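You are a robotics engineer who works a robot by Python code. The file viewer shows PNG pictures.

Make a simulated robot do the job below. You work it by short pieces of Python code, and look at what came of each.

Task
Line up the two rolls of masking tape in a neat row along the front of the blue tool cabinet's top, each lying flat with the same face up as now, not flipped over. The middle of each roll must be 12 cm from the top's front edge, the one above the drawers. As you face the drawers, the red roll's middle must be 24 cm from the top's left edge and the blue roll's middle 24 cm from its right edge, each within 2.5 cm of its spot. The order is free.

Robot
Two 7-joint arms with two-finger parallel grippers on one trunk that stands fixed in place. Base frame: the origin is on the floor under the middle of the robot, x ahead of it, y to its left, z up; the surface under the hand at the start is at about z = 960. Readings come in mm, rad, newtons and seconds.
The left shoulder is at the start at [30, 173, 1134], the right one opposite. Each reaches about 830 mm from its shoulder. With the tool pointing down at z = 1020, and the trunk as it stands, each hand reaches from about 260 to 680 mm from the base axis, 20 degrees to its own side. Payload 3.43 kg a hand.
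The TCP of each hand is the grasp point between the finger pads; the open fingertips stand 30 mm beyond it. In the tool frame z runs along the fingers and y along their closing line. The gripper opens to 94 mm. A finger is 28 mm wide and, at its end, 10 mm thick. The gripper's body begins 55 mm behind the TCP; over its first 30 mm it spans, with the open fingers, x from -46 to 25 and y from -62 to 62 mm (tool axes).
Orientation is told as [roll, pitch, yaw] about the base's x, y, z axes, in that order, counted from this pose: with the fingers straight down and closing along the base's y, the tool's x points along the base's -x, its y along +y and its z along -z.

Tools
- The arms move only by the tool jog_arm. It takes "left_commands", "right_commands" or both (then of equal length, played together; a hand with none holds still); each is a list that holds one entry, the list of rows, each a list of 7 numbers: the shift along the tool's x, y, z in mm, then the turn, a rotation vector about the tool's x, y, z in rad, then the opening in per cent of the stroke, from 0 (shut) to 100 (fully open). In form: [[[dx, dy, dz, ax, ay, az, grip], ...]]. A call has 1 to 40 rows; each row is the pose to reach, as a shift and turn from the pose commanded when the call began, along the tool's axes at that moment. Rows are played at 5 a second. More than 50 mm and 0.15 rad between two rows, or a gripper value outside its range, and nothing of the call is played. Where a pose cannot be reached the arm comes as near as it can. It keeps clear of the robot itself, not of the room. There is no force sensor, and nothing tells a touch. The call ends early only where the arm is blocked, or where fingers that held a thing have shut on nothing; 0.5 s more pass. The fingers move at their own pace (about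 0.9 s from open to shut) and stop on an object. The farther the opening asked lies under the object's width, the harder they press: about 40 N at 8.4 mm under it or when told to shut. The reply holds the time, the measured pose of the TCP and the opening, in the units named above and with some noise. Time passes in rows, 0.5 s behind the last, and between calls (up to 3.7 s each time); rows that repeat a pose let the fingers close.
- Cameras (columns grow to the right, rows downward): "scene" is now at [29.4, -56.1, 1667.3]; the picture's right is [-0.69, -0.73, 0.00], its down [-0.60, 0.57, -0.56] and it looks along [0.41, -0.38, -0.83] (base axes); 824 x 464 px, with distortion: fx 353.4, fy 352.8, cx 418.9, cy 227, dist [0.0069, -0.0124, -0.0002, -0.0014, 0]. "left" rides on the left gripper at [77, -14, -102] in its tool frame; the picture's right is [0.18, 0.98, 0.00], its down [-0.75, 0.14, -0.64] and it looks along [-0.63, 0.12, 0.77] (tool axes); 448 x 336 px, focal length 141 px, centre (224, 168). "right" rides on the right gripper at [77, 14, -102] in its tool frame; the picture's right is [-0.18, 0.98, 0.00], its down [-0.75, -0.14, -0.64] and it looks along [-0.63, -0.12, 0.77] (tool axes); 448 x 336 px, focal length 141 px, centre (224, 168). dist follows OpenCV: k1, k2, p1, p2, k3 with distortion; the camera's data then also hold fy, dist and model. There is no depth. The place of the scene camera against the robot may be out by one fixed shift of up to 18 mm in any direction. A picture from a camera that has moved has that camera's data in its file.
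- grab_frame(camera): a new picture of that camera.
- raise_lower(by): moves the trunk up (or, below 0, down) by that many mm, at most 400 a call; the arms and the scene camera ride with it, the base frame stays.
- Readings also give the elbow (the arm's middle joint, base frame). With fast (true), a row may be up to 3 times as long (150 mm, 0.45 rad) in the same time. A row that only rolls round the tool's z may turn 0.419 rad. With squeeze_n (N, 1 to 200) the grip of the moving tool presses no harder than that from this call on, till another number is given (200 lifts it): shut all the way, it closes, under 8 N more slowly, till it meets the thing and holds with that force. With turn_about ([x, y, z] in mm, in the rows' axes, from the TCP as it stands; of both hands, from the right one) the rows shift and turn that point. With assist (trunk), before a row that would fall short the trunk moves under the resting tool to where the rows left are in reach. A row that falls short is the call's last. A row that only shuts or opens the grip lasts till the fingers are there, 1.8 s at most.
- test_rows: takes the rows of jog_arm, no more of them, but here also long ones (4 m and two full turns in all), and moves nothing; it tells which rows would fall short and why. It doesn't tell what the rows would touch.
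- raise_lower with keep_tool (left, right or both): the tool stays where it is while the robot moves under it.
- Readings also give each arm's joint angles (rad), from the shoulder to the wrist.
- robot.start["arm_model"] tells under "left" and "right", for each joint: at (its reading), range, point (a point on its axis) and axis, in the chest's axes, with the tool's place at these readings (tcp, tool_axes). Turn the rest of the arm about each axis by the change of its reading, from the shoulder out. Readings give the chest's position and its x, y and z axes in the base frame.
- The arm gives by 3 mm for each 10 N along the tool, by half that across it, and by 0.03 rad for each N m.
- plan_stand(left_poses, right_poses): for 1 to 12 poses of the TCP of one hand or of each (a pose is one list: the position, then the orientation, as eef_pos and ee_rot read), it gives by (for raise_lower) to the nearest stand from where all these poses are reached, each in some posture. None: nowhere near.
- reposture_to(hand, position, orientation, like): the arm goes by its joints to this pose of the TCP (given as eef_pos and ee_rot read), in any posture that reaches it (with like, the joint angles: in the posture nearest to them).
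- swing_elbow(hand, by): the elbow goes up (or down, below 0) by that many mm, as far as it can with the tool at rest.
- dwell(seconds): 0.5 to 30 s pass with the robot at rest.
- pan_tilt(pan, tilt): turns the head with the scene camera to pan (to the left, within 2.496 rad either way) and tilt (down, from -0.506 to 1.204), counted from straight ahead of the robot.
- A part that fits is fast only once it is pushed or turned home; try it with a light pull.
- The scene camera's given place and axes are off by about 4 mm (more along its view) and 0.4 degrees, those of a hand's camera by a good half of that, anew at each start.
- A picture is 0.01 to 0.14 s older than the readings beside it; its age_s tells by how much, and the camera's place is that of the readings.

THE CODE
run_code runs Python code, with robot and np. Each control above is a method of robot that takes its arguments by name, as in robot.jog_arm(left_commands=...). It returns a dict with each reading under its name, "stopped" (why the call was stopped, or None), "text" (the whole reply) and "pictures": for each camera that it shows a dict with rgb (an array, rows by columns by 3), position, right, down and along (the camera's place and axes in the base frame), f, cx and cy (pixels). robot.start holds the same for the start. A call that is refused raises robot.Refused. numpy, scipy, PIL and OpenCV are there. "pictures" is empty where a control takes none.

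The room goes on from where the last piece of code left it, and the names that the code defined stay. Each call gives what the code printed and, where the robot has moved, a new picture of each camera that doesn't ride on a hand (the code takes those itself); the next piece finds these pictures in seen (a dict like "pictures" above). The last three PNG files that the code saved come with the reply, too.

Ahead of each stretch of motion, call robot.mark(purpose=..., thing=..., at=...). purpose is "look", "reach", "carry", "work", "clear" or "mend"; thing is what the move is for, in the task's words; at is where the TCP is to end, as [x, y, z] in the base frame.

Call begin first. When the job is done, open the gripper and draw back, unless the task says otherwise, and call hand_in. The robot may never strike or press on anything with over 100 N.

Request:
begin()

```text
The code runs in /workdir/runs/start0.
t: 0.0
left_eef_pos: [429.4, -15.1, 1233.3]
left_ee_rot: [0.001, -0.002, 0.0]
left_grip_width: 93.8
left_joint angles: [-0.628, 0.52, -0.023, 1.306, -0.274, 1.522, 0.649]
left_elbow: [183.4, 156.8, 1417.5]
right_eef_pos: [147.8, -527.4, 1173.0]
right_ee_rot: [0.0, 0.0, 0.001]
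right_grip_width: 93.9
right_joint angles: [0.965, -0.187, -0.134, 1.785, -0.192, 1.232, -1.065]
right_elbow: [12.6, -266.3, 1444.3]
trunk travel left (down, up): [-251.0, 159.0]
chest position: [0.3, -0.2, 1134.8]
chest axes: [[1.0, -0.0002, 0.0], [0.0002, 1.0, 0.0], [0.0, 0.0, 1.0]]
head pan, tilt: [-0.757, 0.977]
at 0 s; pictures: scene
```

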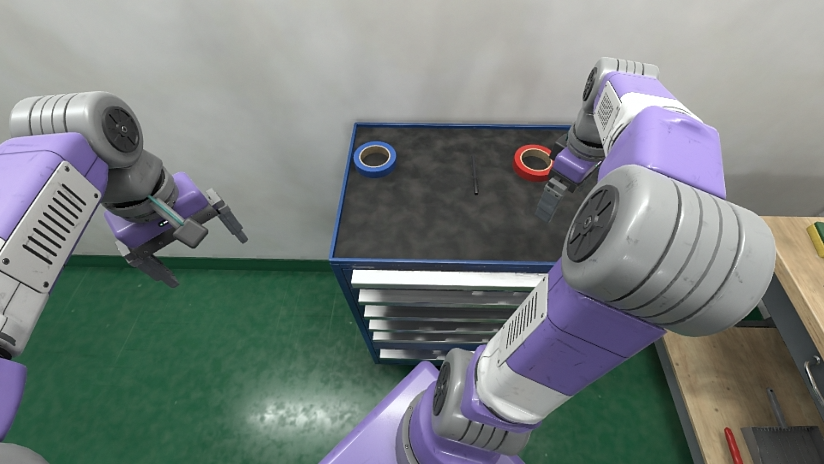

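```python
import numpy as np, cv2
from PIL import Image
print(robot.start.keys())
for k,v in robot.start.items():
    if k not in ('pictures',): print(k, v)
P0={}
for c in ('scene','left','right'):
    r=robot.grab_frame(camera=c)
    p=r['pictures'][c]; P0[c]=p
    print(c,{k:v for k,v in p.items() if k!='rgb'})
    im=Image.fromarray(p['rgb']); s=2
    im.resize((im.width*s,im.height*s),Image.LANCZOS).save(f'{c}0.png')
```

```text
dict_keys(['stopped', 'text', 't', 'left_eef_pos', 'left_ee_rot', 'left_grip_width', 'left_joint angles', 'left_elbow', 'right_eef_pos', 'right_ee_rot', 'right_grip_width', 'right_joint angles', 'right_elbow', 'trunk travel left (down, up)', 'chest position', 'chest axes', 'head pan, tilt', 'pictures', 'arm_model'])
stopped None
text t: 0.0
left_eef_pos: [429.4, -15.1, 1233.3]
left_ee_rot: [0.001, -0.002, 0.0]
left_grip_width: 93.8
left_joint angles: [-0.628, 0.52, -0.023, 1.306, -0.274, 1.522, 0.649]
left_elbow: [183.4, 156.8, 1417.5]
right_eef_pos: [147.8, -527.4, 1173.0]
right_ee_rot: [0.0, 0.0, 0.001]
right_grip_width: 93.9
right_joint angles: [0.965, -0.187, -0.134, 1.785, -0.192, 1.232, -1.065]
right_elbow: [12.6, -266.3, 1444.3]
trunk travel left (down, up): [-251.0, 159.0]
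chest position: [0.3, -0.2, 1134.8]
chest axes: [[1.0, -0.0002, 0.0], [0.0002, 1.0, 0.0], [0.0, 0.0, 1.0]]
head pan, tilt: [-0.757, 0.977]
t 0.0
left_eef_pos [429.4, -15.1, 1233.3]
left_ee_rot [0.001, -0.002, 0.0]
left_grip_width 93.8
left_joint angles [-0.628, 0.52, -0.023, 1.306, -0.274, 1.522, 0.649]
left_elbow [183.4, 156.8, 1417.5]
right_eef_pos [147.8, -527.4, 1173.0]
right_ee_rot [0.0, 0.0, 0.001]
right_grip_width 93.9
right_joint angles [0.965, -0.187, -0.134, 1.785, -0.192, 1.232, -1.065]
right_elbow [12.6, -266.3, 1444.3]
trunk travel left (down, up) [-251.0, 159.0]
chest position [0.3, -0.2, 1134.8]
chest axes [[1.0, -0.0002, 0.0], [0.0002, 1.0, 0.0], [0.0, 0.0, 1.0]]
head pan, tilt [-0.757, 0.977]
arm_model {'left': {'at': [-0.62849, 0.52011, -0.02339, 1.3062, -0.27489, 1.52158, 0.64839], 'range': [[-2.25147, 2.25147], [-1.46608, 2.05949], [-2.56563, 2.56563], [0.03491, 2.56563], [-2.86234, 2.86234], [-2.00713, 2.00713], [-3.00197, 3.00197]], 'point': [[30.0, 119.2, -148.5], [30.0, 173.4, 0.0], [68.9, 175.7, 88.5], [185.0, 158.5, 284.5], [267.9, 107.6, 314.0], [429.0, -14.5, 304.2], [429.0, -14.5, 234.2]], 'axis': [[0.0, 0.3429, 0.9394], [0.5879, 0.7599, -0.2774], [-0.4021, -0.0231, -0.9153], [0.5713, 0.7749, -0.2705], [-0.7958, 0.6036, 0.0486], [0.6043, 0.7967, 0.0006], [-0.0008, -0.0002, 1.0]], 'slides': [False, False, False, False, False, False, False], 'tcp': [429.1, -14.5, 99.2], 'tool_axes': [[-1.0, 0.0005, -0.0008], [0.0005, 1.0, 0.0002], [0.0008, 0.0002, -1.0]]}, 'right': {'at': [0.96464, -0.18727, -0.13456, 1.78565, -0.19199, 1.23203, -1.06517], 'range': [[-2.25147, 2.25147], [-1.46608, 2.05949], [-2.56563, 2.56563], [0.03491, 2.56563], [-2.86234, 2.86234], [-2.00713, 2.00713], [-3.00197, 3.00197]], 'point': [[30.0, -119.2, -148.5], [30.0, -173.4, 0.0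], [19.7, -192.1, 94.3], [11.6, -267.2, 310.0], [54.8, -359.2, 311.2], [147.2, -526.2, 243.9], [147.2, -526.2, 173.9]], 'axis': [[0.0, 0.3429, -0.9394], [0.8219, 0.5351, 0.1953], [-0.106, -0.1932, 0.9754], [0.8895, 0.42, 0.1799], [0.4568, -0.8252, -0.3323], [0.8749, 0.4843, 0.0], [0.0, 0.0, -1.0]], 'slides': [False, False, False, False, False, False, False], 'tcp': [147.2, -526.2, 38.9], 'tool_axes': [[-1.0, 0.0, 0.0], [0.0, 1.0, 0.0], [0.0, 0.0, -1.0]]}}
scene {'position': array([  29.4,  -56.1, 1667.3]), 'right': array([-0.6871, -0.7266,  0.    ]), 'down': array([-0.6026,  0.5698, -0.5587]), 'along': array([ 0.406 , -0.3839, -0.8294]), 'f': 353.4, 'cx': 418.9, 'cy': 227.0, 'fy': 352.8, 'dist': array([ 0.0069, -0.0124, -0.0002, -0.0014,  0.    ]), 'model': 'radial', 'age_s': 0.045}
left {'position': array([ 353. ,  -27.7, 1335.1]), 'right': array([-1.838e-01,  9.829e-01, -7.000e-04]), 'down': array([0.7528, 0.1412, 0.6429]), 'along': array([ 0.6321,  0.1177, -0.7659]), 'f': 141.3, 'cx': 224.0, 'cy': 168.0, 'age_s': 0.049}
right {'position': array([  68.5, -511.2, 1276. ]), 'right': array([ 0.1847,  0.9828, -0.001 ]), 'down': array([ 0.7543, -0.1411,  0.6412]), 'along': array([ 0.63  , -0.1191, -0.7674]), 'f': 141.3, 'cx': 224.0, 'cy': 168.0, 'age_s': 0.038}
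at 0 s; pictures: scene0.png, left0.png, right0.png
```

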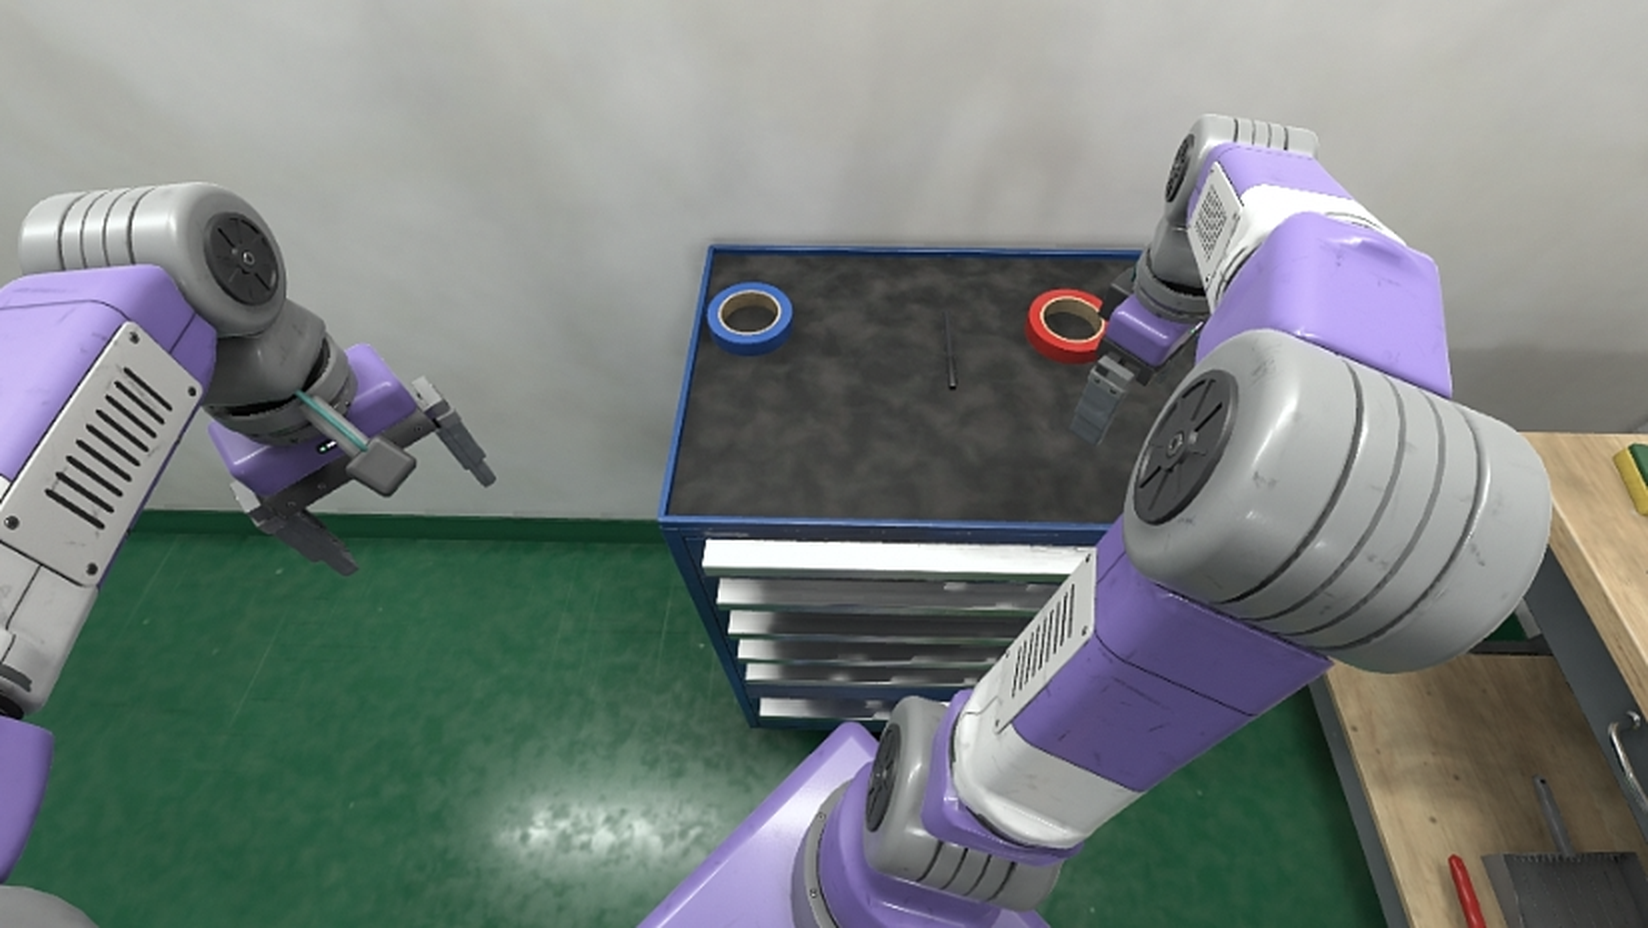

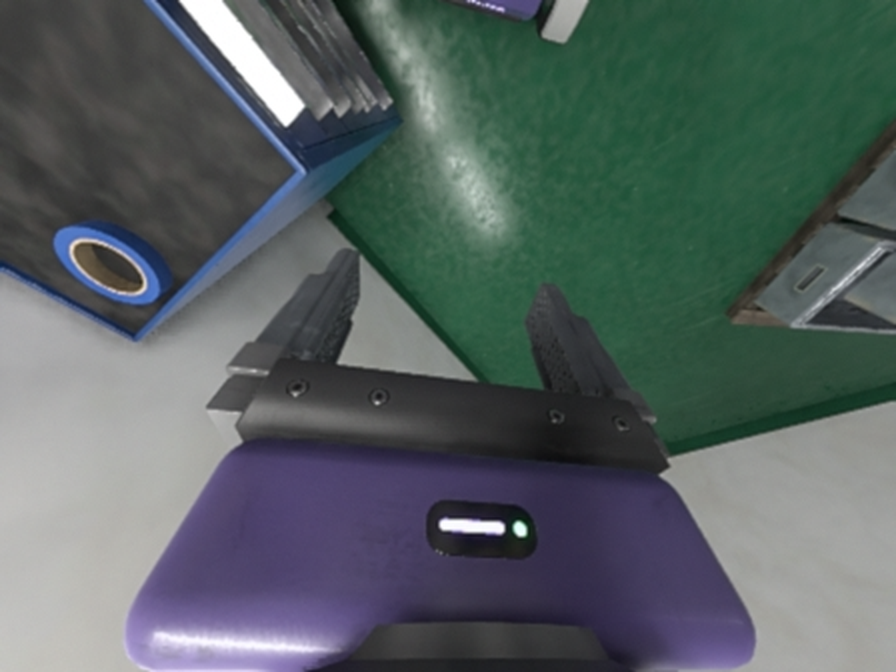

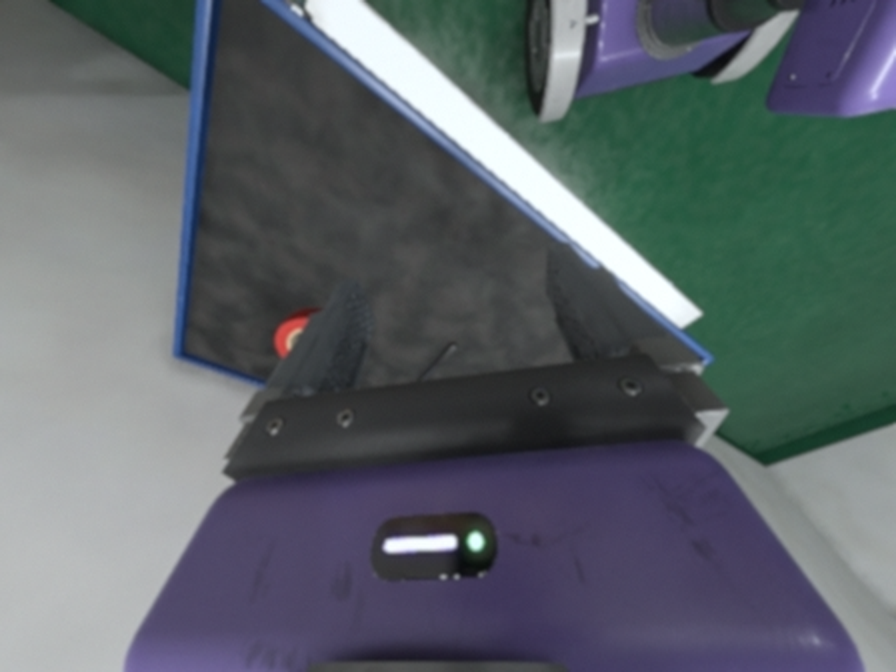

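```python
def ray(p,u,v):
    fx=p['f']; fy=p.get('fy',fx)
    if 'dist' in p:
        K=np.array([[fx,0,p['cx']],[0,fy,p['cy']],[0,0,1]])
        x,y=cv2.undistortPoints(np.array([[[u,v]]],float),K,np.array(p['dist'],float))[0,0]
    else: x,y=(u-p['cx'])/fx,(v-p['cy'])/fy
    d=p['along']+x*p['right']+y*p['down']
    return np.array(p['position'],float),d/np.linalg.norm(d)
def onz(p,u,v,z):
    o,d=ray(p,u,v); return o+d*(z-o[2])/d[2]
def proj(p,X):
    X=np.atleast_2d(X)-p['position']
    c=np.stack([X@p['right'],X@p['down'],X@p['along']],1)
    fx=p['f']; fy=p.get('fy',fx)
    K=np.array([[fx,0,p['cx']],[0,fy,p['cy']],[0,0,1]])
    return cv2.projectPoints(c,np.zeros(3),np.zeros(3),K,np.array(p.get('dist',np.zeros(5)),float))[0][:,0]
def tri(rs):
    A=np.zeros((3,3));b=np.zeros(3)
    for o,d in rs:
        M=np.eye(3)-np.outer(d,d);A+=M;b+=M@o
    X=np.linalg.solve(A,b)
    return X,[np.linalg.norm(np.cross(X-o,d)) for o,d in rs]
def crop(p,u0,v0,u1,v1,s,name,pts=None,step=10):
    a=p['rgb'][v0:v1,u0:u1]
    a=cv2.resize(a,None,fx=s,fy=s,interpolation=cv2.INTER_CUBIC).copy()
    for u in range((u0+step-1)//step*step,u1,step):
        x=int((u-u0+.5)*s); cv2.line(a,(x,0),(x,8),(255,255,0),1); cv2.putText(a,str(u),(x-12,20),0,.35,(255,255,0),1)
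    for v in range((v0+step-1)//step*step,v1,step):
        y=int((v-v0+.5)*s); cv2.line(a,(0,y),(8,y),(255,255,0),1); cv2.putText(a,str(v),(10,y+4),0,.35,(255,255,0),1)
    if pts is not None:
        for u,v in pts:
            if abs(u)<5000 and abs(v)<5000: cv2.circle(a,(int((u-u0+.5)*s),int((v-v0+.5)*s)),1,(0,255,0),-1)
    Image.fromarray(a).save(name)
crop(P0['scene'],320,110,600,280,5,'a.png')
crop(P0['left'],0,0,210,180,5,'b.png')
crop(P0['right'],70,0,370,210,4,'c.png')
np.set_printoptions(precision=1,suppress=True)
S,L,R=P0['scene'],P0['left'],P0['right']
print('FL',tri([ray(S,329.5,259.5),ray(L,151.5,85.5),ray(R,355.5,179)]))
print('BL',tri([ray(S,355,122.5),ray(L,67.5,169.5)]))
print('blue',tri([ray(S,374.5,156),ray(L,53.5,132.5)]))
```

```text
FL (array([ 442.9, -174.7,  968.8]), [np.float64(2.295739784394403), np.float64(3.8417031651054256), np.float64(4.525390419729394)])
BL (array([ 762.9, -494.7,  973. ]), [np.float64(4.713891601218935), np.float64(4.713891601219099)])
blue (array([ 601.2, -436.8,  994.2]), [np.float64(3.0425178520782468), np.float64(3.042517852077849)])
at 0 s; pictures: a.png, b.png, c.png
```

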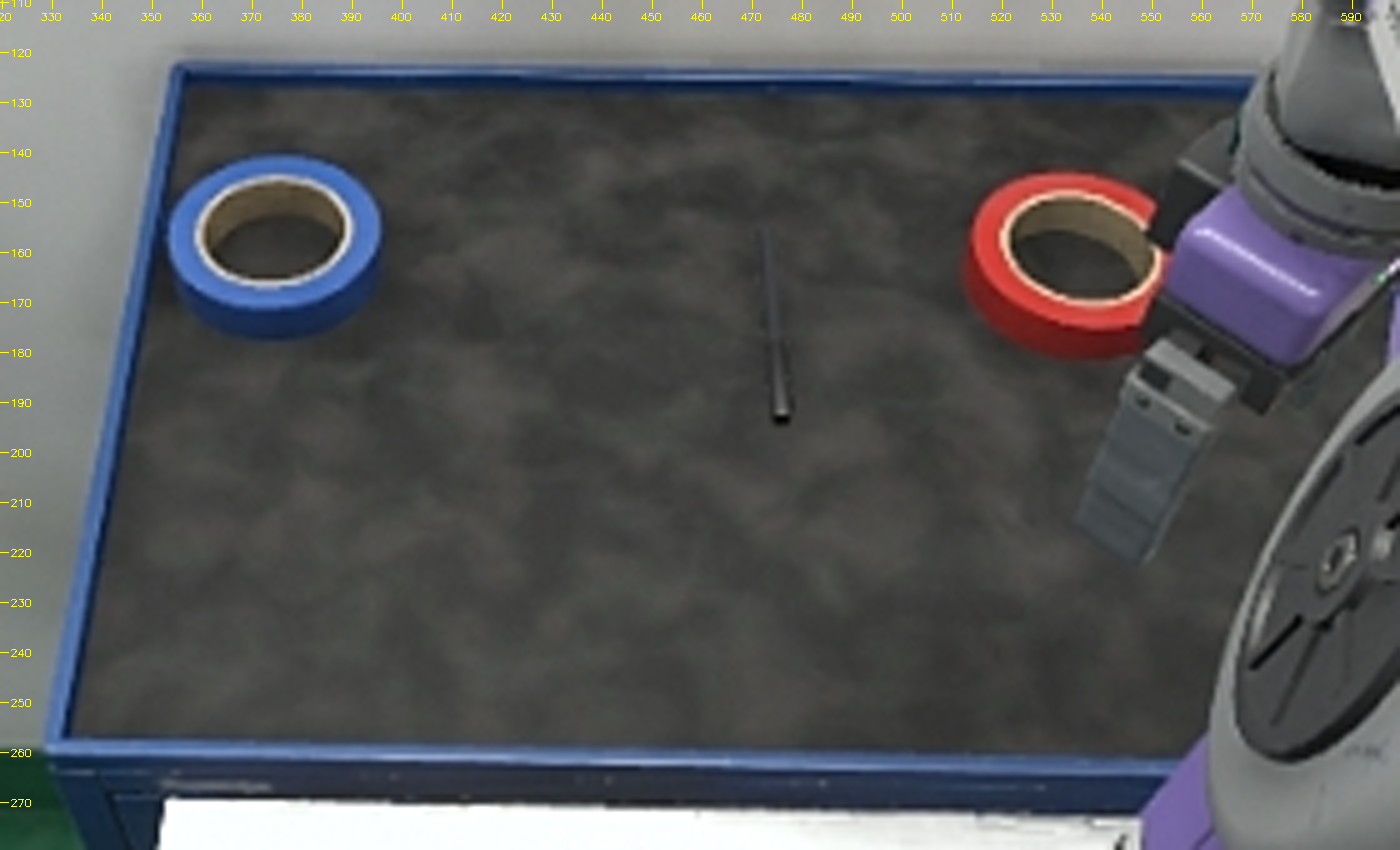

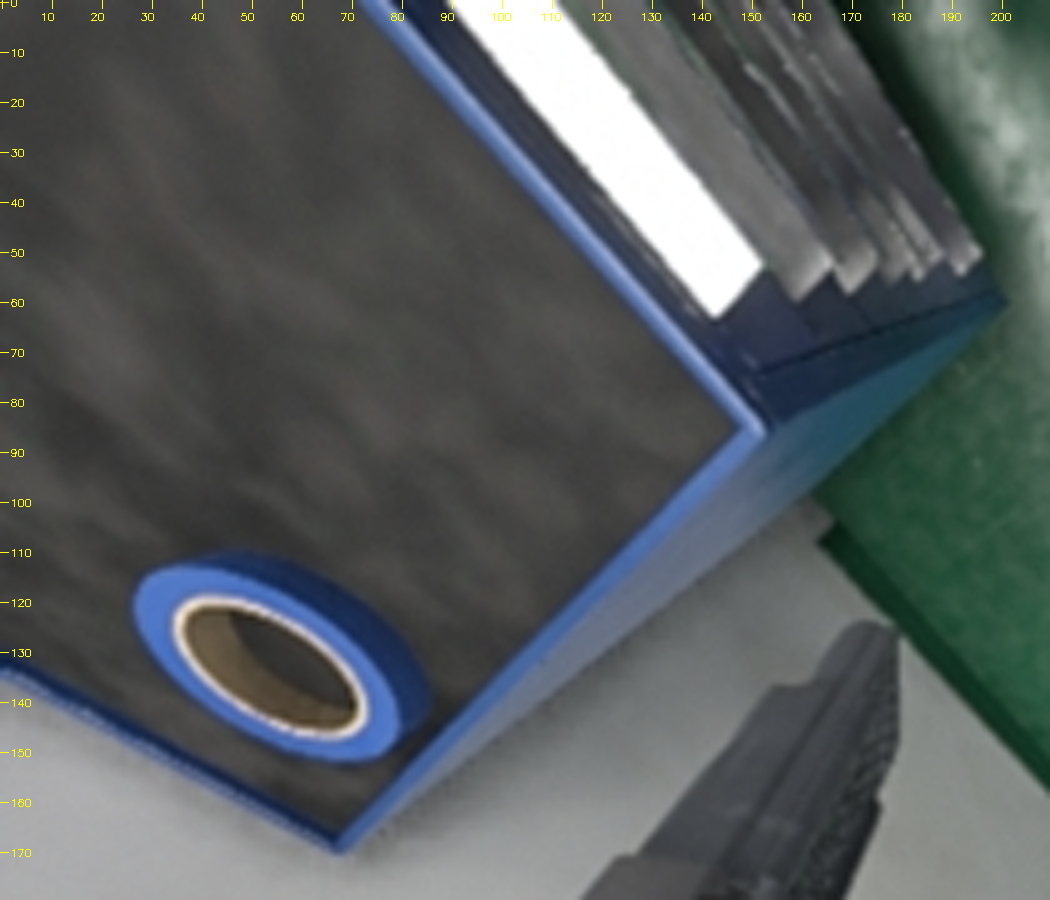

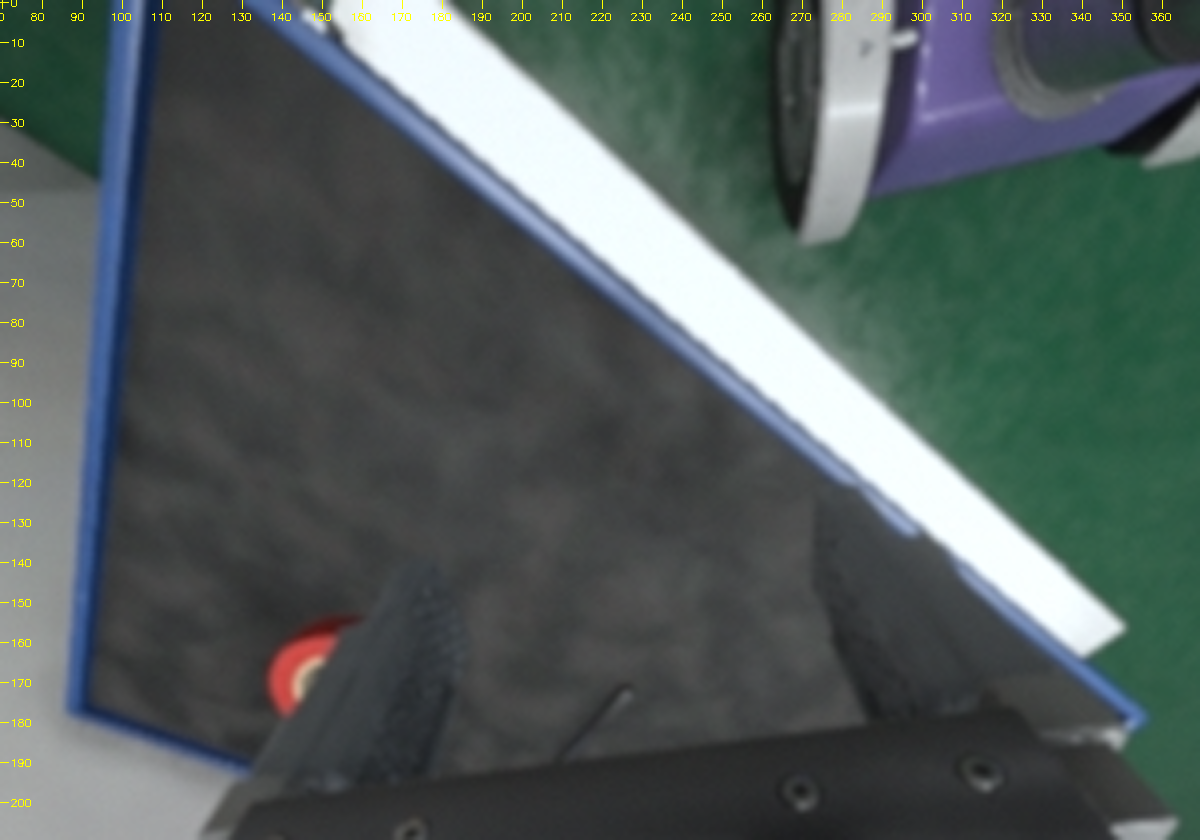

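```python
from scipy.optimize import least_squares
from scipy.spatial.transform import Rotation as Rot
from scipy.ndimage import map_coordinates
def adj(p,d):
    q=dict(p); Rm=Rot.from_rotvec(d[3:]).as_matrix()
    q['position']=p['position']+d[:3]
    for k in('right','down','along'): q[k]=Rm@p[k]
    return q
obs=[('S','B',355,122),('S','B',460,123.2),('S','B',570,124.5),('S','L',354.3,123),('S','L',328.8,259),('S','F',330,260.3),('S','F',555,264.2),
('L','F',77.5,0),('L','F',153,86),('L','L',153,86.3),('L','L',68.5,170),('L','B',0,135.7),('L','B',67,170.5),
('R','R',98,0),('R','R',86.3,178),('R','B',87,178.3),('R','B',131,193.5),('R','F',138,0),('R','F',356,178.5),('R','L',356,178.7)]
# bright ring (core's top) points
def ring(p,c,z,r0=30,r1=48,n=48,thr=130):
    g=p['rgb'].astype(float); w=np.minimum(g[...,0],g[...,1])
    out=[]
    for a in np.linspace(0,2*np.pi,n,endpoint=False):
        rs=np.linspace(r0,r1,60)
        X=np.stack([c[0]+rs*np.cos(a),c[1]+rs*np.sin(a),np.full(60,z)],1)
        uv=proj(p,X); val=map_coordinates(w,[uv[:,1],uv[:,0]],order=3,mode='constant')
        i=val.argmax()
        if val[i]>thr and 1<i<58: out.append(uv[i])
    return np.array(out)
rb_S=ring(S,onz(S,374.5,155.8,990),990); rb_L=ring(L,onz(L,54.5,133,990),990); rr_S=ring(S,onz(S,535.8,159,990),990)
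print(len(rb_S),len(rb_L),len(rr_S))
def res(x,show=False):
    x0,y0,th,W,D,z=x[:6]; cams={'S':adj(S,x[6:12]),'L':adj(L,x[12:18]),'R':adj(R,x[18:24])}
    bx,by,bz,br,rx,ry=x[24:30]
    u=np.array([np.cos(th),np.sin(th)]); v=np.array([-u[1],u[0]])
    out=[]
    for c,e,a,b in obs:
        X=onz(cams[c],a,b,z); q=X[:2]-[x0,y0]
        d={'F':q@v,'B':q@v-D,'L':q@u,'R':q@u-W}[e]
        sc=np.linalg.norm(X-cams[c]['position'])/cams[c]['f']*.6
        out.append(d/sc)
        if show: print(c,e,round(d,1))
    for c,pts,cc in(('S',rb_S,(bx,by)),('L',rb_L,(bx,by)),('S',rr_S,(rx,ry))):
        e=[(np.linalg.norm(onz(cams[c],a,b,bz)[:2]-cc)-br) for a,b in pts]
        if show: print(c,np.mean(e),np.std(e))
        out+=list(np.array(e)/2.5)
    out+=list(x[6:9]/9)+list(x[9:12]/.006)+list(x[12:15]/2.5)+list(x[15:18]/.005)+list(x[18:21]/2.5)+list(x[21:24]/.005)
    return np.array(out)
xi=np.r_[443,-175,-2.35,750,450,970,np.zeros(18),601,-437,994,39,320,-720]
f=least_squares(res,xi,x_scale='jac'); res(f.x,True)
np.set_printoptions(precision=3,suppress=True)
print(f.x); print(np.sqrt(np.diag(np.linalg.inv(f.jac.T@f.jac))))
fx_=f.x
Sa,La,Ra=adj(S,fx_[6:12]),adj(L,fx_[12:18]),adj(R,fx_[18:24])
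bz=fx_[26]
print('blue OD',np.linalg.norm(onz(Sa,353.2,156,bz)-onz(Sa,396,155.5,bz)),'red',np.linalg.norm(onz(Sa,514,157,bz)[:2]-fx_[28:30])*2)
for z in (955,960,965,970): print(z,np.linalg.norm(onz(Sa,374.5,177.3,z)[:2]-fx_[24:26]),np.linalg.norm(onz(Sa,538,181.3,z)[:2]-fx_[28:30]))
print('pen',onz(Sa,473,154,965),onz(Sa,476,193,965),tri([ray(Sa,476,193),ray(Ra,226.5,172)]))
```

```text
48 48 46
S B -0.7
S B 0.1
S B 0.5
S L 0.5
S L 0.1
S F -0.5
S F -0.1
L F 0.4
L F 1.4
L L -0.9
L L 0.7
L B 3.1
L B -2.4
R R 0.2
R R -0.6
R B -0.2
R B 0.1
R F -0.2
R F -1.0
R L 0.1
S -0.03418421286641893 0.35398908819887787
L -0.06688328399069891 0.424849775063767
S 0.10546173582974777 0.4941357917526466
[ 443.717 -173.354   -2.355  685.242  462.948  965.261    1.452   -4.429
   -7.917    0.004   -0.      -0.004   -1.426    1.548    0.256    0.002
    0.       0.001    1.314   -1.206    0.355   -0.002   -0.002   -0.003
  608.866 -444.335  982.51    39.708  303.635 -743.872]
[3.235 2.754 0.004 5.712 5.412 4.208 4.806 4.138 6.429 0.004 0.004 0.004
 2.232 2.334 2.266 0.004 0.004 0.004 2.248 2.393 2.288 0.004 0.004 0.004
 5.111 5.548 5.11  0.557 3.2   8.597]
blue OD 113.89512811511658 red 113.07623629774744
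955 52.503617146262194 53.653690812390515
960 57.00294216722378 57.90807911426785
965 61.51078738806411 62.256249189956215
970 66.02540769719323 66.67985713305382
pen [ 441.027 -653.492  965.   ] [ 344.175 -555.373  965.   ] (array([ 345.994, -558.132,  961.41 ]), [np.float64(0.21956762322848375), np.float64(0.21956762322823745)])
at 0 s; pictures: none, as the robot has not moved
```

```python
FL=fx_[:2].copy(); th=fx_[2]; W=fx_[3]
U=np.array([np.cos(th),np.sin(th)]); V=np.array([-U[1],U[0]])
red=fx_[28:30].copy(); blue=fx_[24:26].copy()
tr=FL+240*U+120*V; tb=FL+(W-240)*U+120*V
YAW=np.pi/4; Yd=np.array([-np.sin(YAW),np.cos(YAW)]); OFF=46.5
R0=np.diag([-1.,1,-1])
def Rt(yaw): return Rot.from_euler('z',yaw).as_matrix()@R0
cmd={'p':np.array([147.6,-526.9,1173.3]),'yaw':0.0,'g':100.}
def rows_of(path):
    Rc=Rt(cmd['yaw']); out=[]
    for p,yaw,g in path:
        out.append([float(a) for a in np.r_[Rc.T@(np.array(p)-cmd['p']),Rot.from_matrix(Rc.T@Rt(yaw)).as_rotvec(),g]])
    return out
from math import comb
def bez(ctrl,n,yaw0,yaw1,g0,g1):
    ctrl=np.array(ctrl,float); k=len(ctrl)-1; t=np.linspace(0,1,400)
    C=sum(comb(k,i)*((1-t)**(k-i)*t**i)[:,None]*ctrl[i] for i in range(k+1))
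    s=np.r_[0,np.cumsum(np.linalg.norm(np.diff(C,axis=0),axis=1))]
    out=[]
    for i in range(1,n+1):
        e=(1-np.cos(np.pi*i/n))/2
        out.append((np.array([np.interp(e*s[-1],s,C[:,j]) for j in range(3)]),yaw0+(yaw1-yaw0)*e,g0+(g1-g0)*e))
    return out
def play(path,**kw):
    r=robot.jog_arm(right_commands=[rows_of(path)],**kw)
    cmd['p'],cmd['yaw'],cmd['g']=np.array(path[-1][0],float),path[-1][1],path[-1][2]
    print(r['stopped'],'cmd',cmd['p'],'got',r['right_eef_pos'],r['right_ee_rot'],r['right_grip_width'],r['chest position'])
    return r
pts=[np.r_[red+OFF*Yd,1050],np.r_[red+OFF*Yd,992],np.r_[red+OFF*Yd,1060],np.r_[tr+OFF*Yd,1060],np.r_[tr+OFF*Yd,992],np.r_[tr+OFF*Yd,1060],np.r_[blue+OFF*Yd,1060],np.r_[blue+OFF*Yd,992],np.r_[blue+OFF*Yd,1060],np.r_[tb+OFF*Yd,1060],np.r_[tb+OFF*Yd,992],np.r_[tb+OFF*Yd,1150]]
print(np.array(pts))
print(robot.test_rows(right_commands=[rows_of([(p,YAW,60) for p in pts])])['text'])
```

```text
[[ 270.754 -710.992 1050.   ]
 [ 270.754 -710.992  992.   ]
 [ 270.754 -710.992 1060.   ]
 [ 326.26  -395.124 1060.   ]
 [ 326.26  -395.124  992.   ]
 [ 326.26  -395.124 1060.   ]
 [ 575.986 -411.454 1060.   ]
 [ 575.986 -411.454  992.   ]
 [ 575.986 -411.454 1060.   ]
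 [ 181.29  -540.409 1060.   ]
 [ 181.29  -540.409  992.   ]
 [ 181.29  -540.409 1150.   ]]
every row is in reach
at 0 s; pictures: scene
```

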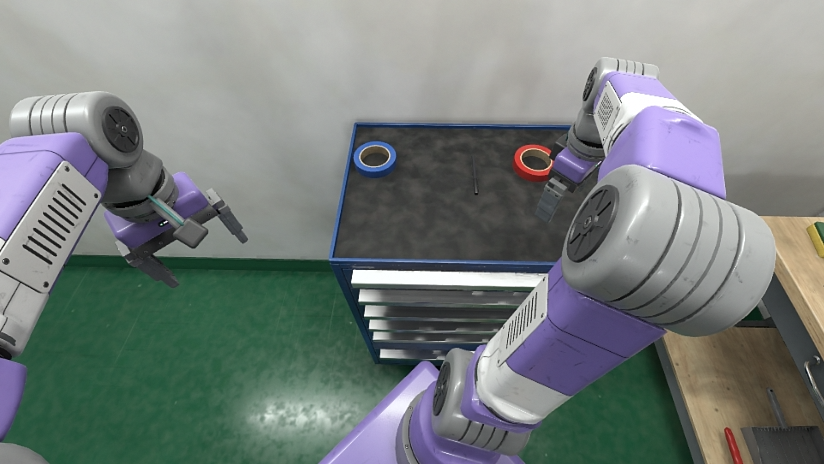

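```python
g=np.r_[red+OFF*Yd,1050]
robot.mark(purpose='reach',thing='red roll of masking tape',at=[float(g[0]),float(g[1]),994.])
path=bez([cmd['p'],np.r_[g[:2],1140],g],10,0,YAW,100,60)
r=play(path)
r=robot.grab_frame(camera='right'); R1=r['pictures']['right']
crop(R1,0,0,448,260,3,'a.png',step=20)
```

```text
None cmd [ 270.754 -710.992 1050.   ] got [271.5, -710.9, 1049.1] [0.002, -0.003, 0.782] 56.8 [0.4, -0.3, 1134.8]
at 2 s; pictures: scene, a.png
```

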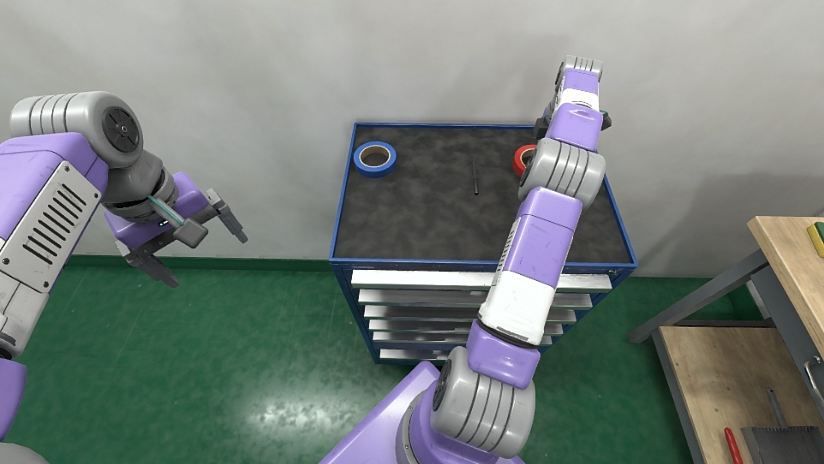

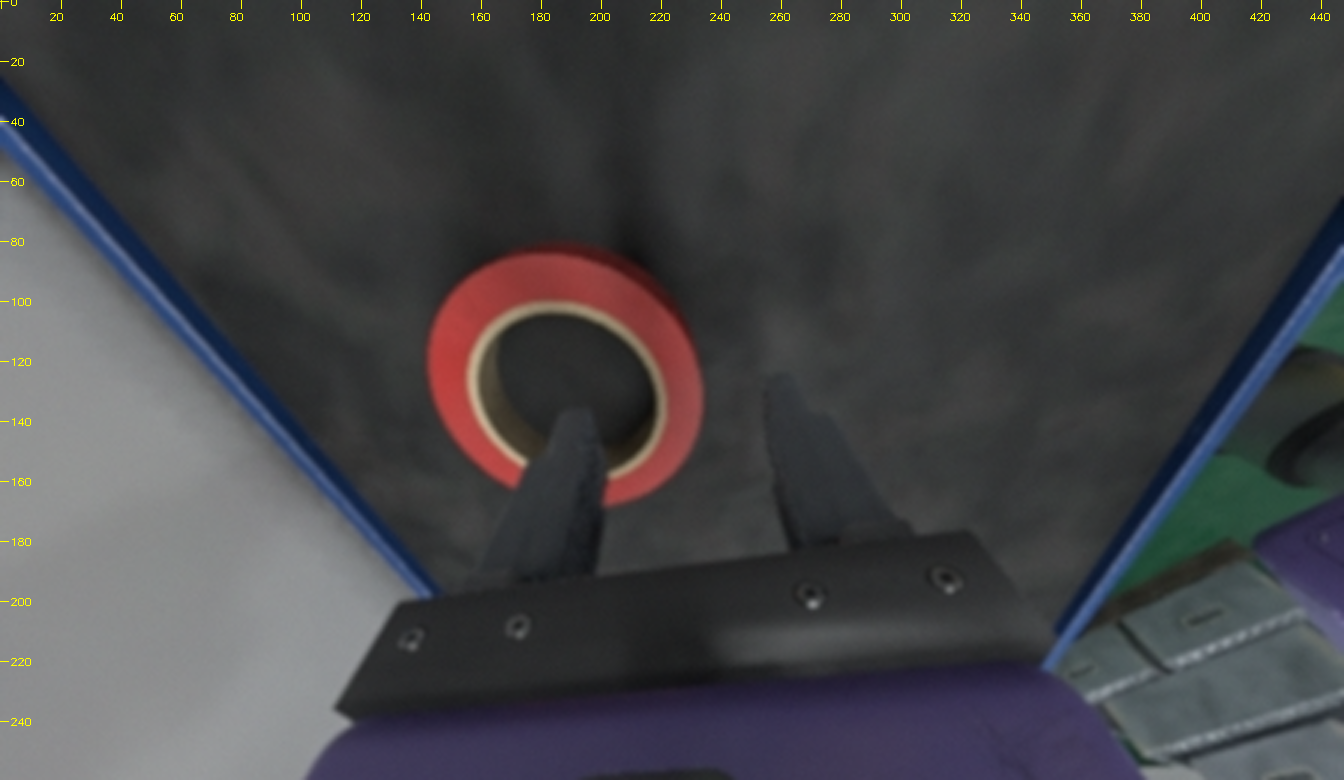

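```python
S1=seen['scene']
crop(S1,560,160,660,290,7,'a.png')
crop(R1,0,0,170,220,4,'b.png')
crop(R1,330,50,448,240,5,'c.png')
rr_R=ring(R1,red,983,thr=105)
def circ(p,pts,z):
    X=np.array([onz(p,a,b,z)[:2] for a,b in pts])
    f=least_squares(lambda x:np.linalg.norm(X-x[:2],axis=1)-x[2],np.r_[X.mean(0),40],loss='soft_l1',f_scale=.5)
    return f.x,np.std(f.fun),len(X)
for z in (978,983,988): print(z,circ(R1,rr_R,z),circ(Sa,rr_S,z))
```

```text
978 (array([ 304.398, -744.144,   41.248]), np.float64(0.1428144903678178), 40) (array([ 305.384, -748.448,   40.069]), np.float64(0.499527216315627), 46)
983 (array([ 301.56 , -744.487,   40.054]), np.float64(0.13867938488647985), 40) (array([ 303.37 , -743.4  ,   39.775]), np.float64(0.49584600813891727), 46)
988 (array([ 298.721, -744.83 ,   38.861]), np.float64(0.13454444106371663), 40) (array([ 301.356, -738.352,   39.481]), np.float64(0.49216490325768103), 46)
at 2 s; pictures: a.png, b.png, c.png
```

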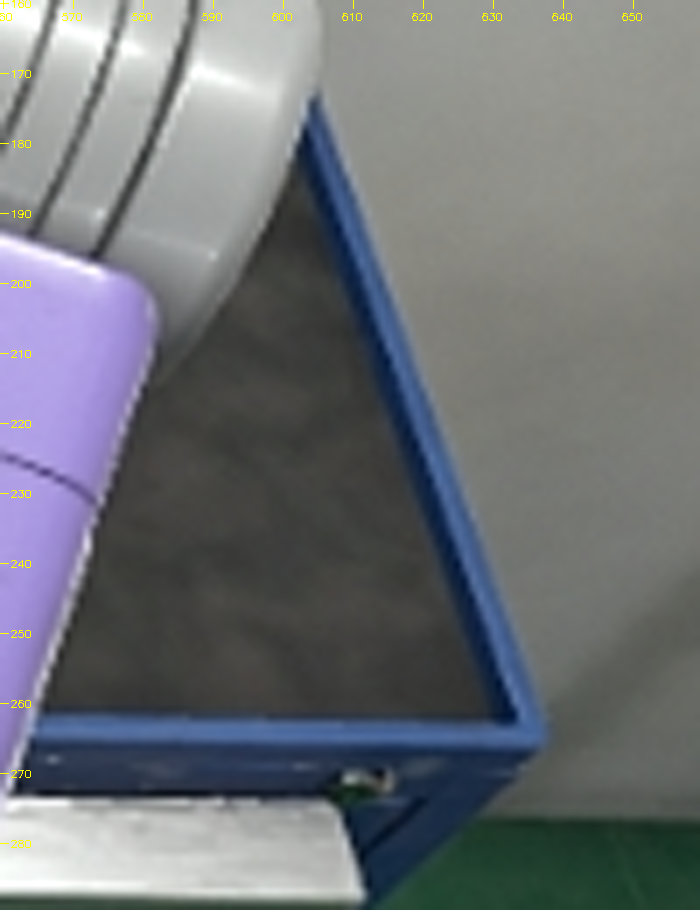

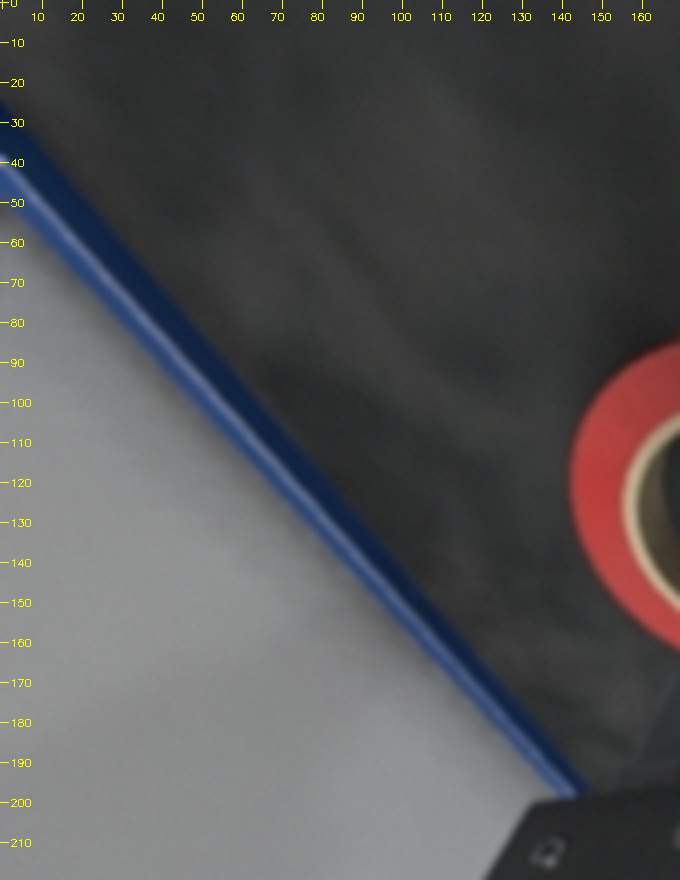

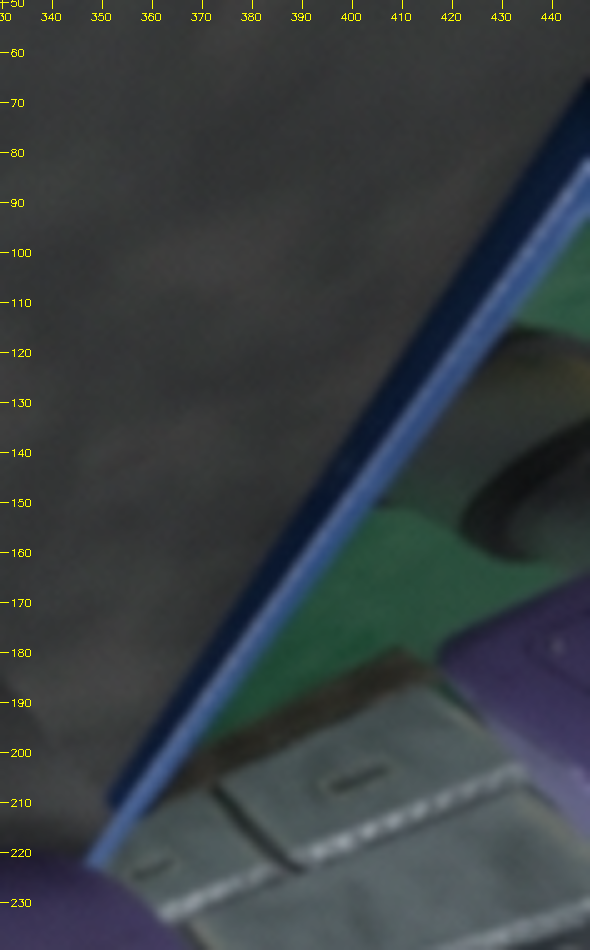

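```python
def adjc(p,d):
    M=np.stack([p['right'],p['down'],p['along']],1)
    return adj(p,np.r_[M@d[:3],M@d[3:]])
obs2=obs+[('S','R',605.3,173),('S','R',637.8,264),('S','F',636,266.3),('S','F',565,265.2),('R1','B',0,48.5),('R1','B',139,199),('R1','F',447,92),('R1','F',350.3,223.5)]
def res2(x,show=False):
    x0,y0,th,W,D,z=x[:6]; cams={'S':adj(S,x[6:12]),'L':adjc(L,x[12:18]),'R':adjc(R,x[18:24]),'R1':adj(adjc(R1,x[18:24]),x[30:36])}
    bx,by,bz,br,rx,ry=x[24:30]
    u=np.array([np.cos(th),np.sin(th)]); v=np.array([-u[1],u[0]])
    out=[]
    for c,e,a,b in obs2:
        X=onz(cams[c],a,b,z); q=X[:2]-[x0,y0]
        d={'F':q@v,'B':q@v-D,'L':q@u,'R':q@u-W}[e]
        out.append(d/(np.linalg.norm(X-cams[c]['position'])/cams[c]['f']*.6))
        if show: print(c,e,round(d,1),end='; ')
    for c,pts,cc in(('S',rb_S,(bx,by)),('L',rb_L,(bx,by)),('S',rr_S,(rx,ry)),('R1',rr_R,(rx,ry))):
        e=[(np.linalg.norm(onz(cams[c],a,b,bz)[:2]-cc)-br) for a,b in pts]
        if show: print(c,np.mean(e),np.std(e))
        out+=list(np.array(e)/1.5)
    out+=list(x[6:9]/9)+list(x[9:12]/.006)+list(x[12:15]/2.5)+list(x[15:18]/.005)+list(x[18:21]/2.5)+list(x[21:24]/.005)+list(x[30:33]/.7)+list(x[33:36]/.002)
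    return np.array(out)
f=least_squares(res2,np.r_[fx_,np.zeros(6)],x_scale='jac'); res2(f.x,True); X2=f.x
print(f.x); print(np.sqrt(np.diag(np.linalg.inv(f.jac.T@f.jac))))
Sa=adj(S,X2[6:12]); R1a=adj(adjc(R1,X2[18:24]),X2[30:36]); bz=X2[26]
print('outer r',[np.linalg.norm(onz(R1a,a,b,bz)[:2]-X2[28:30]) for a,b in((142,120),(234.3,132),(183,83.7))])
for z in (952,956,960,964): print(z,np.linalg.norm(onz(Sa,374.5,177.3,z)[:2]-X2[24:26]),np.linalg.norm(onz(Sa,538,181.3,z)[:2]-X2[28:30]),np.linalg.norm(onz(R1a,165.7,125,z)[:2]-X2[28:30]))
```

```text
S B -1.0; S B 0.1; S B 0.9; S L 0.1; S L 0.3; S F -0.0; S F 1.0; L F 0.5; L F 1.3; L L -2.1; L L -0.2; L B 2.9; L B -3.3; R R -0.4; R R -0.9; R B -1.4; R B -1.4; R F 0.7; R F -0.0; R L 3.0; S R 0.9; S R 0.0; S F -0.4; S F -1.0; R1 B -0.3; R1 B 1.6; R1 F -0.2; R1 F -2.7; S -0.07966872677720671 0.3442160511176734
L 0.003809144205068874 0.41912192303022533
S 0.05785341670398589 0.4943124595535503
R1 0.024500065330843413 0.14425956082685928
[ 440.332 -175.703   -2.356  678.496  460.177  969.058    1.324   -8.235
  -10.252    0.004   -0.001   -0.004    0.188   -1.404   -2.19     0.002
    0.       0.       0.505    1.881    1.557   -0.002   -0.005    0.
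  605.9   -445.754  984.686   39.529  302.638 -743.676    0.071    0.05
   -0.823   -0.002    0.001   -0.   ]
[2.234 2.006 0.003 3.624 2.875 2.744 3.626 3.484 4.002 0.003 0.003 0.004
 2.14  2.075 2.097 0.004 0.003 0.004 1.975 2.09  1.986 0.003 0.003 0.003
 2.349 1.824 2.52  0.223 1.814 2.082 0.669 0.685 0.637 0.002 0.002 0.002]
outer r [np.float64(56.84239427090677), np.float64(57.2379386365444), np.float64(56.78808551651466)]
952 47.45193187594282 48.93146029032176 41.05631848197934
956 51.045931304082345 52.22841962612203 39.31893180644525
960 54.64741425482289 55.6060449383869 37.65933751709682
964 58.254992789206376 59.05049582591306 36.08826954529534
at 2 s; pictures: none, as the robot has not moved
```

```python
FL=X2[:2].copy(); th=X2[2]; W=X2[3]
U=np.array([np.cos(th),np.sin(th)]); V=np.array([-U[1],U[0]])
red=X2[28:30].copy(); blue=X2[24:26].copy()
tr=FL+240*U+120*V; tb=FL+(W-240)*U+120*V
ZG=995.5
g=np.r_[red+OFF*Yd,ZG]
robot.mark(purpose='reach',thing='red roll of masking tape',at=[float(a) for a in g])
path=bez([cmd['p'],g],4,YAW,YAW,60,60)+[(g,YAW,0)]
r=play(path,squeeze_n=30)
r=robot.grab_frame(camera='right'); R2=r['pictures']['right']; print(r['right_grip_width'],r['right_eef_pos'])
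crop(R2,0,0,448,260,3,'a.png',step=20)
R2a=adjc(R2,X2[18:24]); q=ring(R2a,red,985,thr=105)
for z in (982,985,988): print(z,circ(R2a,q,z))
```

```text
None cmd [ 269.757 -710.796  995.5  ] got [268.6, -711.0, 994.8] [0.002, -0.004, 0.79] 19.6 [0.3, -0.2, 1134.8]
Traceback (most recent call last):
  File "code8", line 11, in <module>
    r=robot.grab_frame(camera='right'); R2=r['pictures']['right']; print(r['right_grip_width'],r['right_eef_pos'])
                                                                         ~^^^^^^^^^^^^^^^^^^^^
KeyError: 'right_grip_width'
at 5 s; pictures: scene
```

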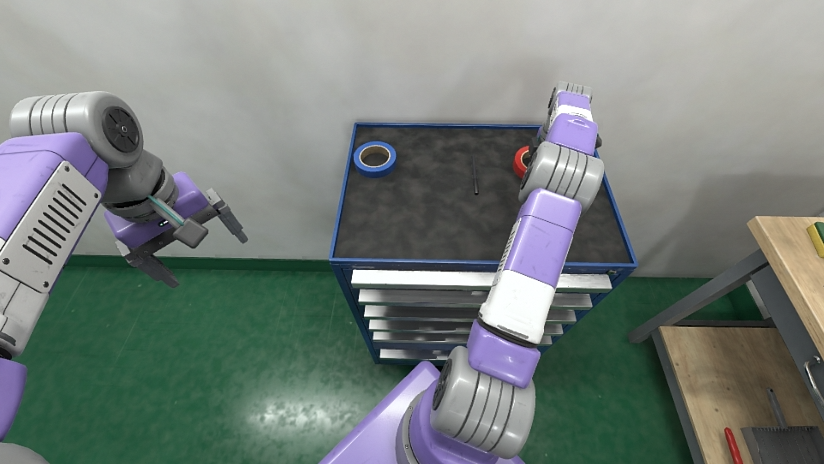

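```python
crop(R2,0,0,448,260,3,'a.png',step=20)
R2a=adjc(R2,X2[18:24]); q=ring(R2a,red,985,thr=105)
for z in (982,985,988): print(z,circ(R2a,q,z))
print(red,tr)
```

```text
982 (array([ 302.826, -741.314,   40.908]), np.float64(0.13649701181469776), 30)
985 (array([ 300.293, -741.665,   39.843]), np.float64(0.13294198775120258), 30)
988 (array([ 297.759, -742.016,   38.778]), np.float64(0.12938710230757375), 30)
[ 302.638 -743.676] [ 355.632 -430.312]
at 5 s; pictures: a.png
```

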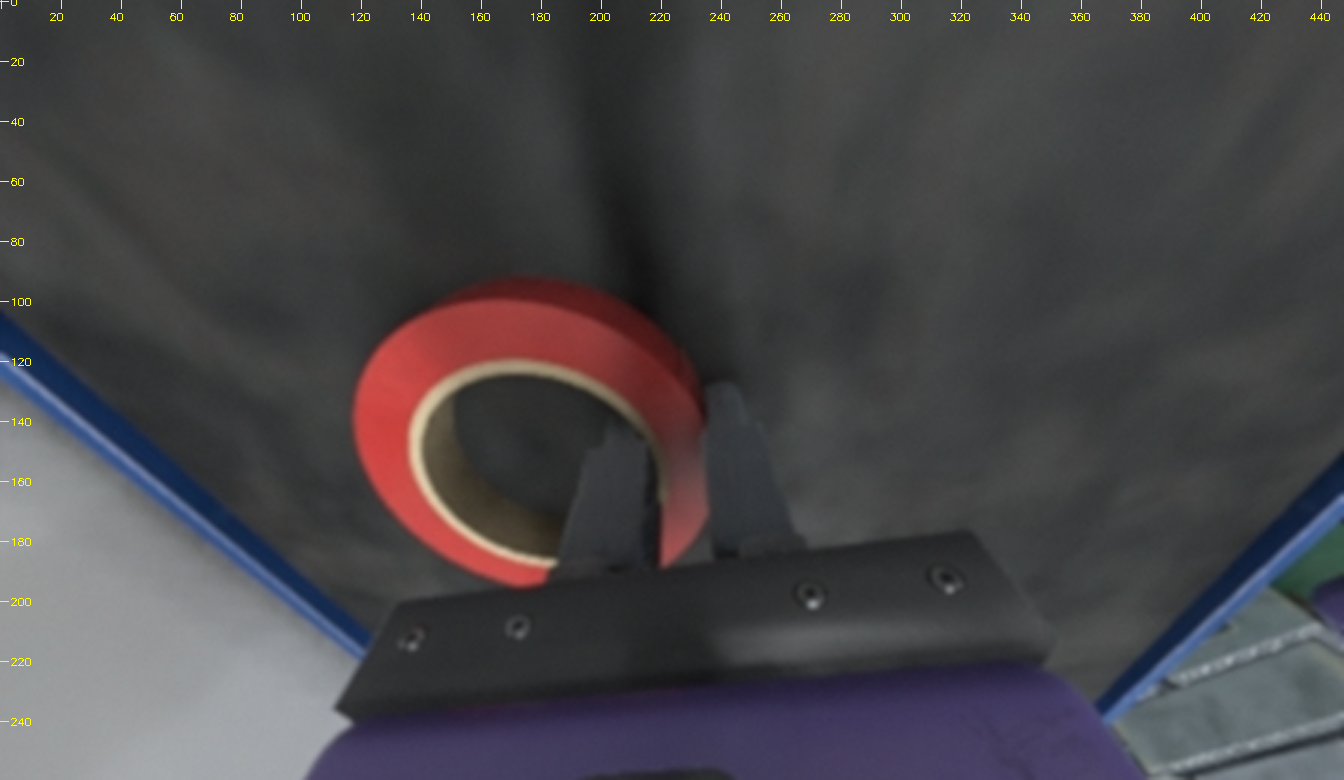

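```python
s=cmd['p'].copy(); e=np.r_[tr-np.array([31.,-31.]),ZG-0.5]
up=lambda p,h:p+np.array([0,0,h])
robot.mark(purpose='carry',thing='red roll of masking tape',at=[float(a) for a in e])
path=bez([s,up(s,55),up(s,75),up(e,75),up(e,55),e],16,YAW,YAW,0,0)
r=play(path)
R3=robot.grab_frame(camera='right')['pictures']['right']
crop(R3,0,0,448,260,3,'a.png',step=20)
R3a=adjc(R3,X2[18:24]); q=ring(R3a,tr,985,thr=105)
for z in (982,985,988): print(z,circ(R3a,q,z))
```

```text
None cmd [ 324.632 -399.312  995.   ] got [326.0, -397.3, 994.1] [0.002, -0.003, 0.788] 19.6 [0.3, -0.2, 1134.8]
982 (array([ 359.989, -426.472,   40.659]), np.float64(0.1411134496188051), 32)
985 (array([ 357.451, -426.809,   39.594]), np.float64(0.1374128622483676), 32)
988 (array([ 354.913, -427.145,   38.528]), np.float64(0.13371264300203742), 32)
at 9 s; pictures: scene, a.png
```

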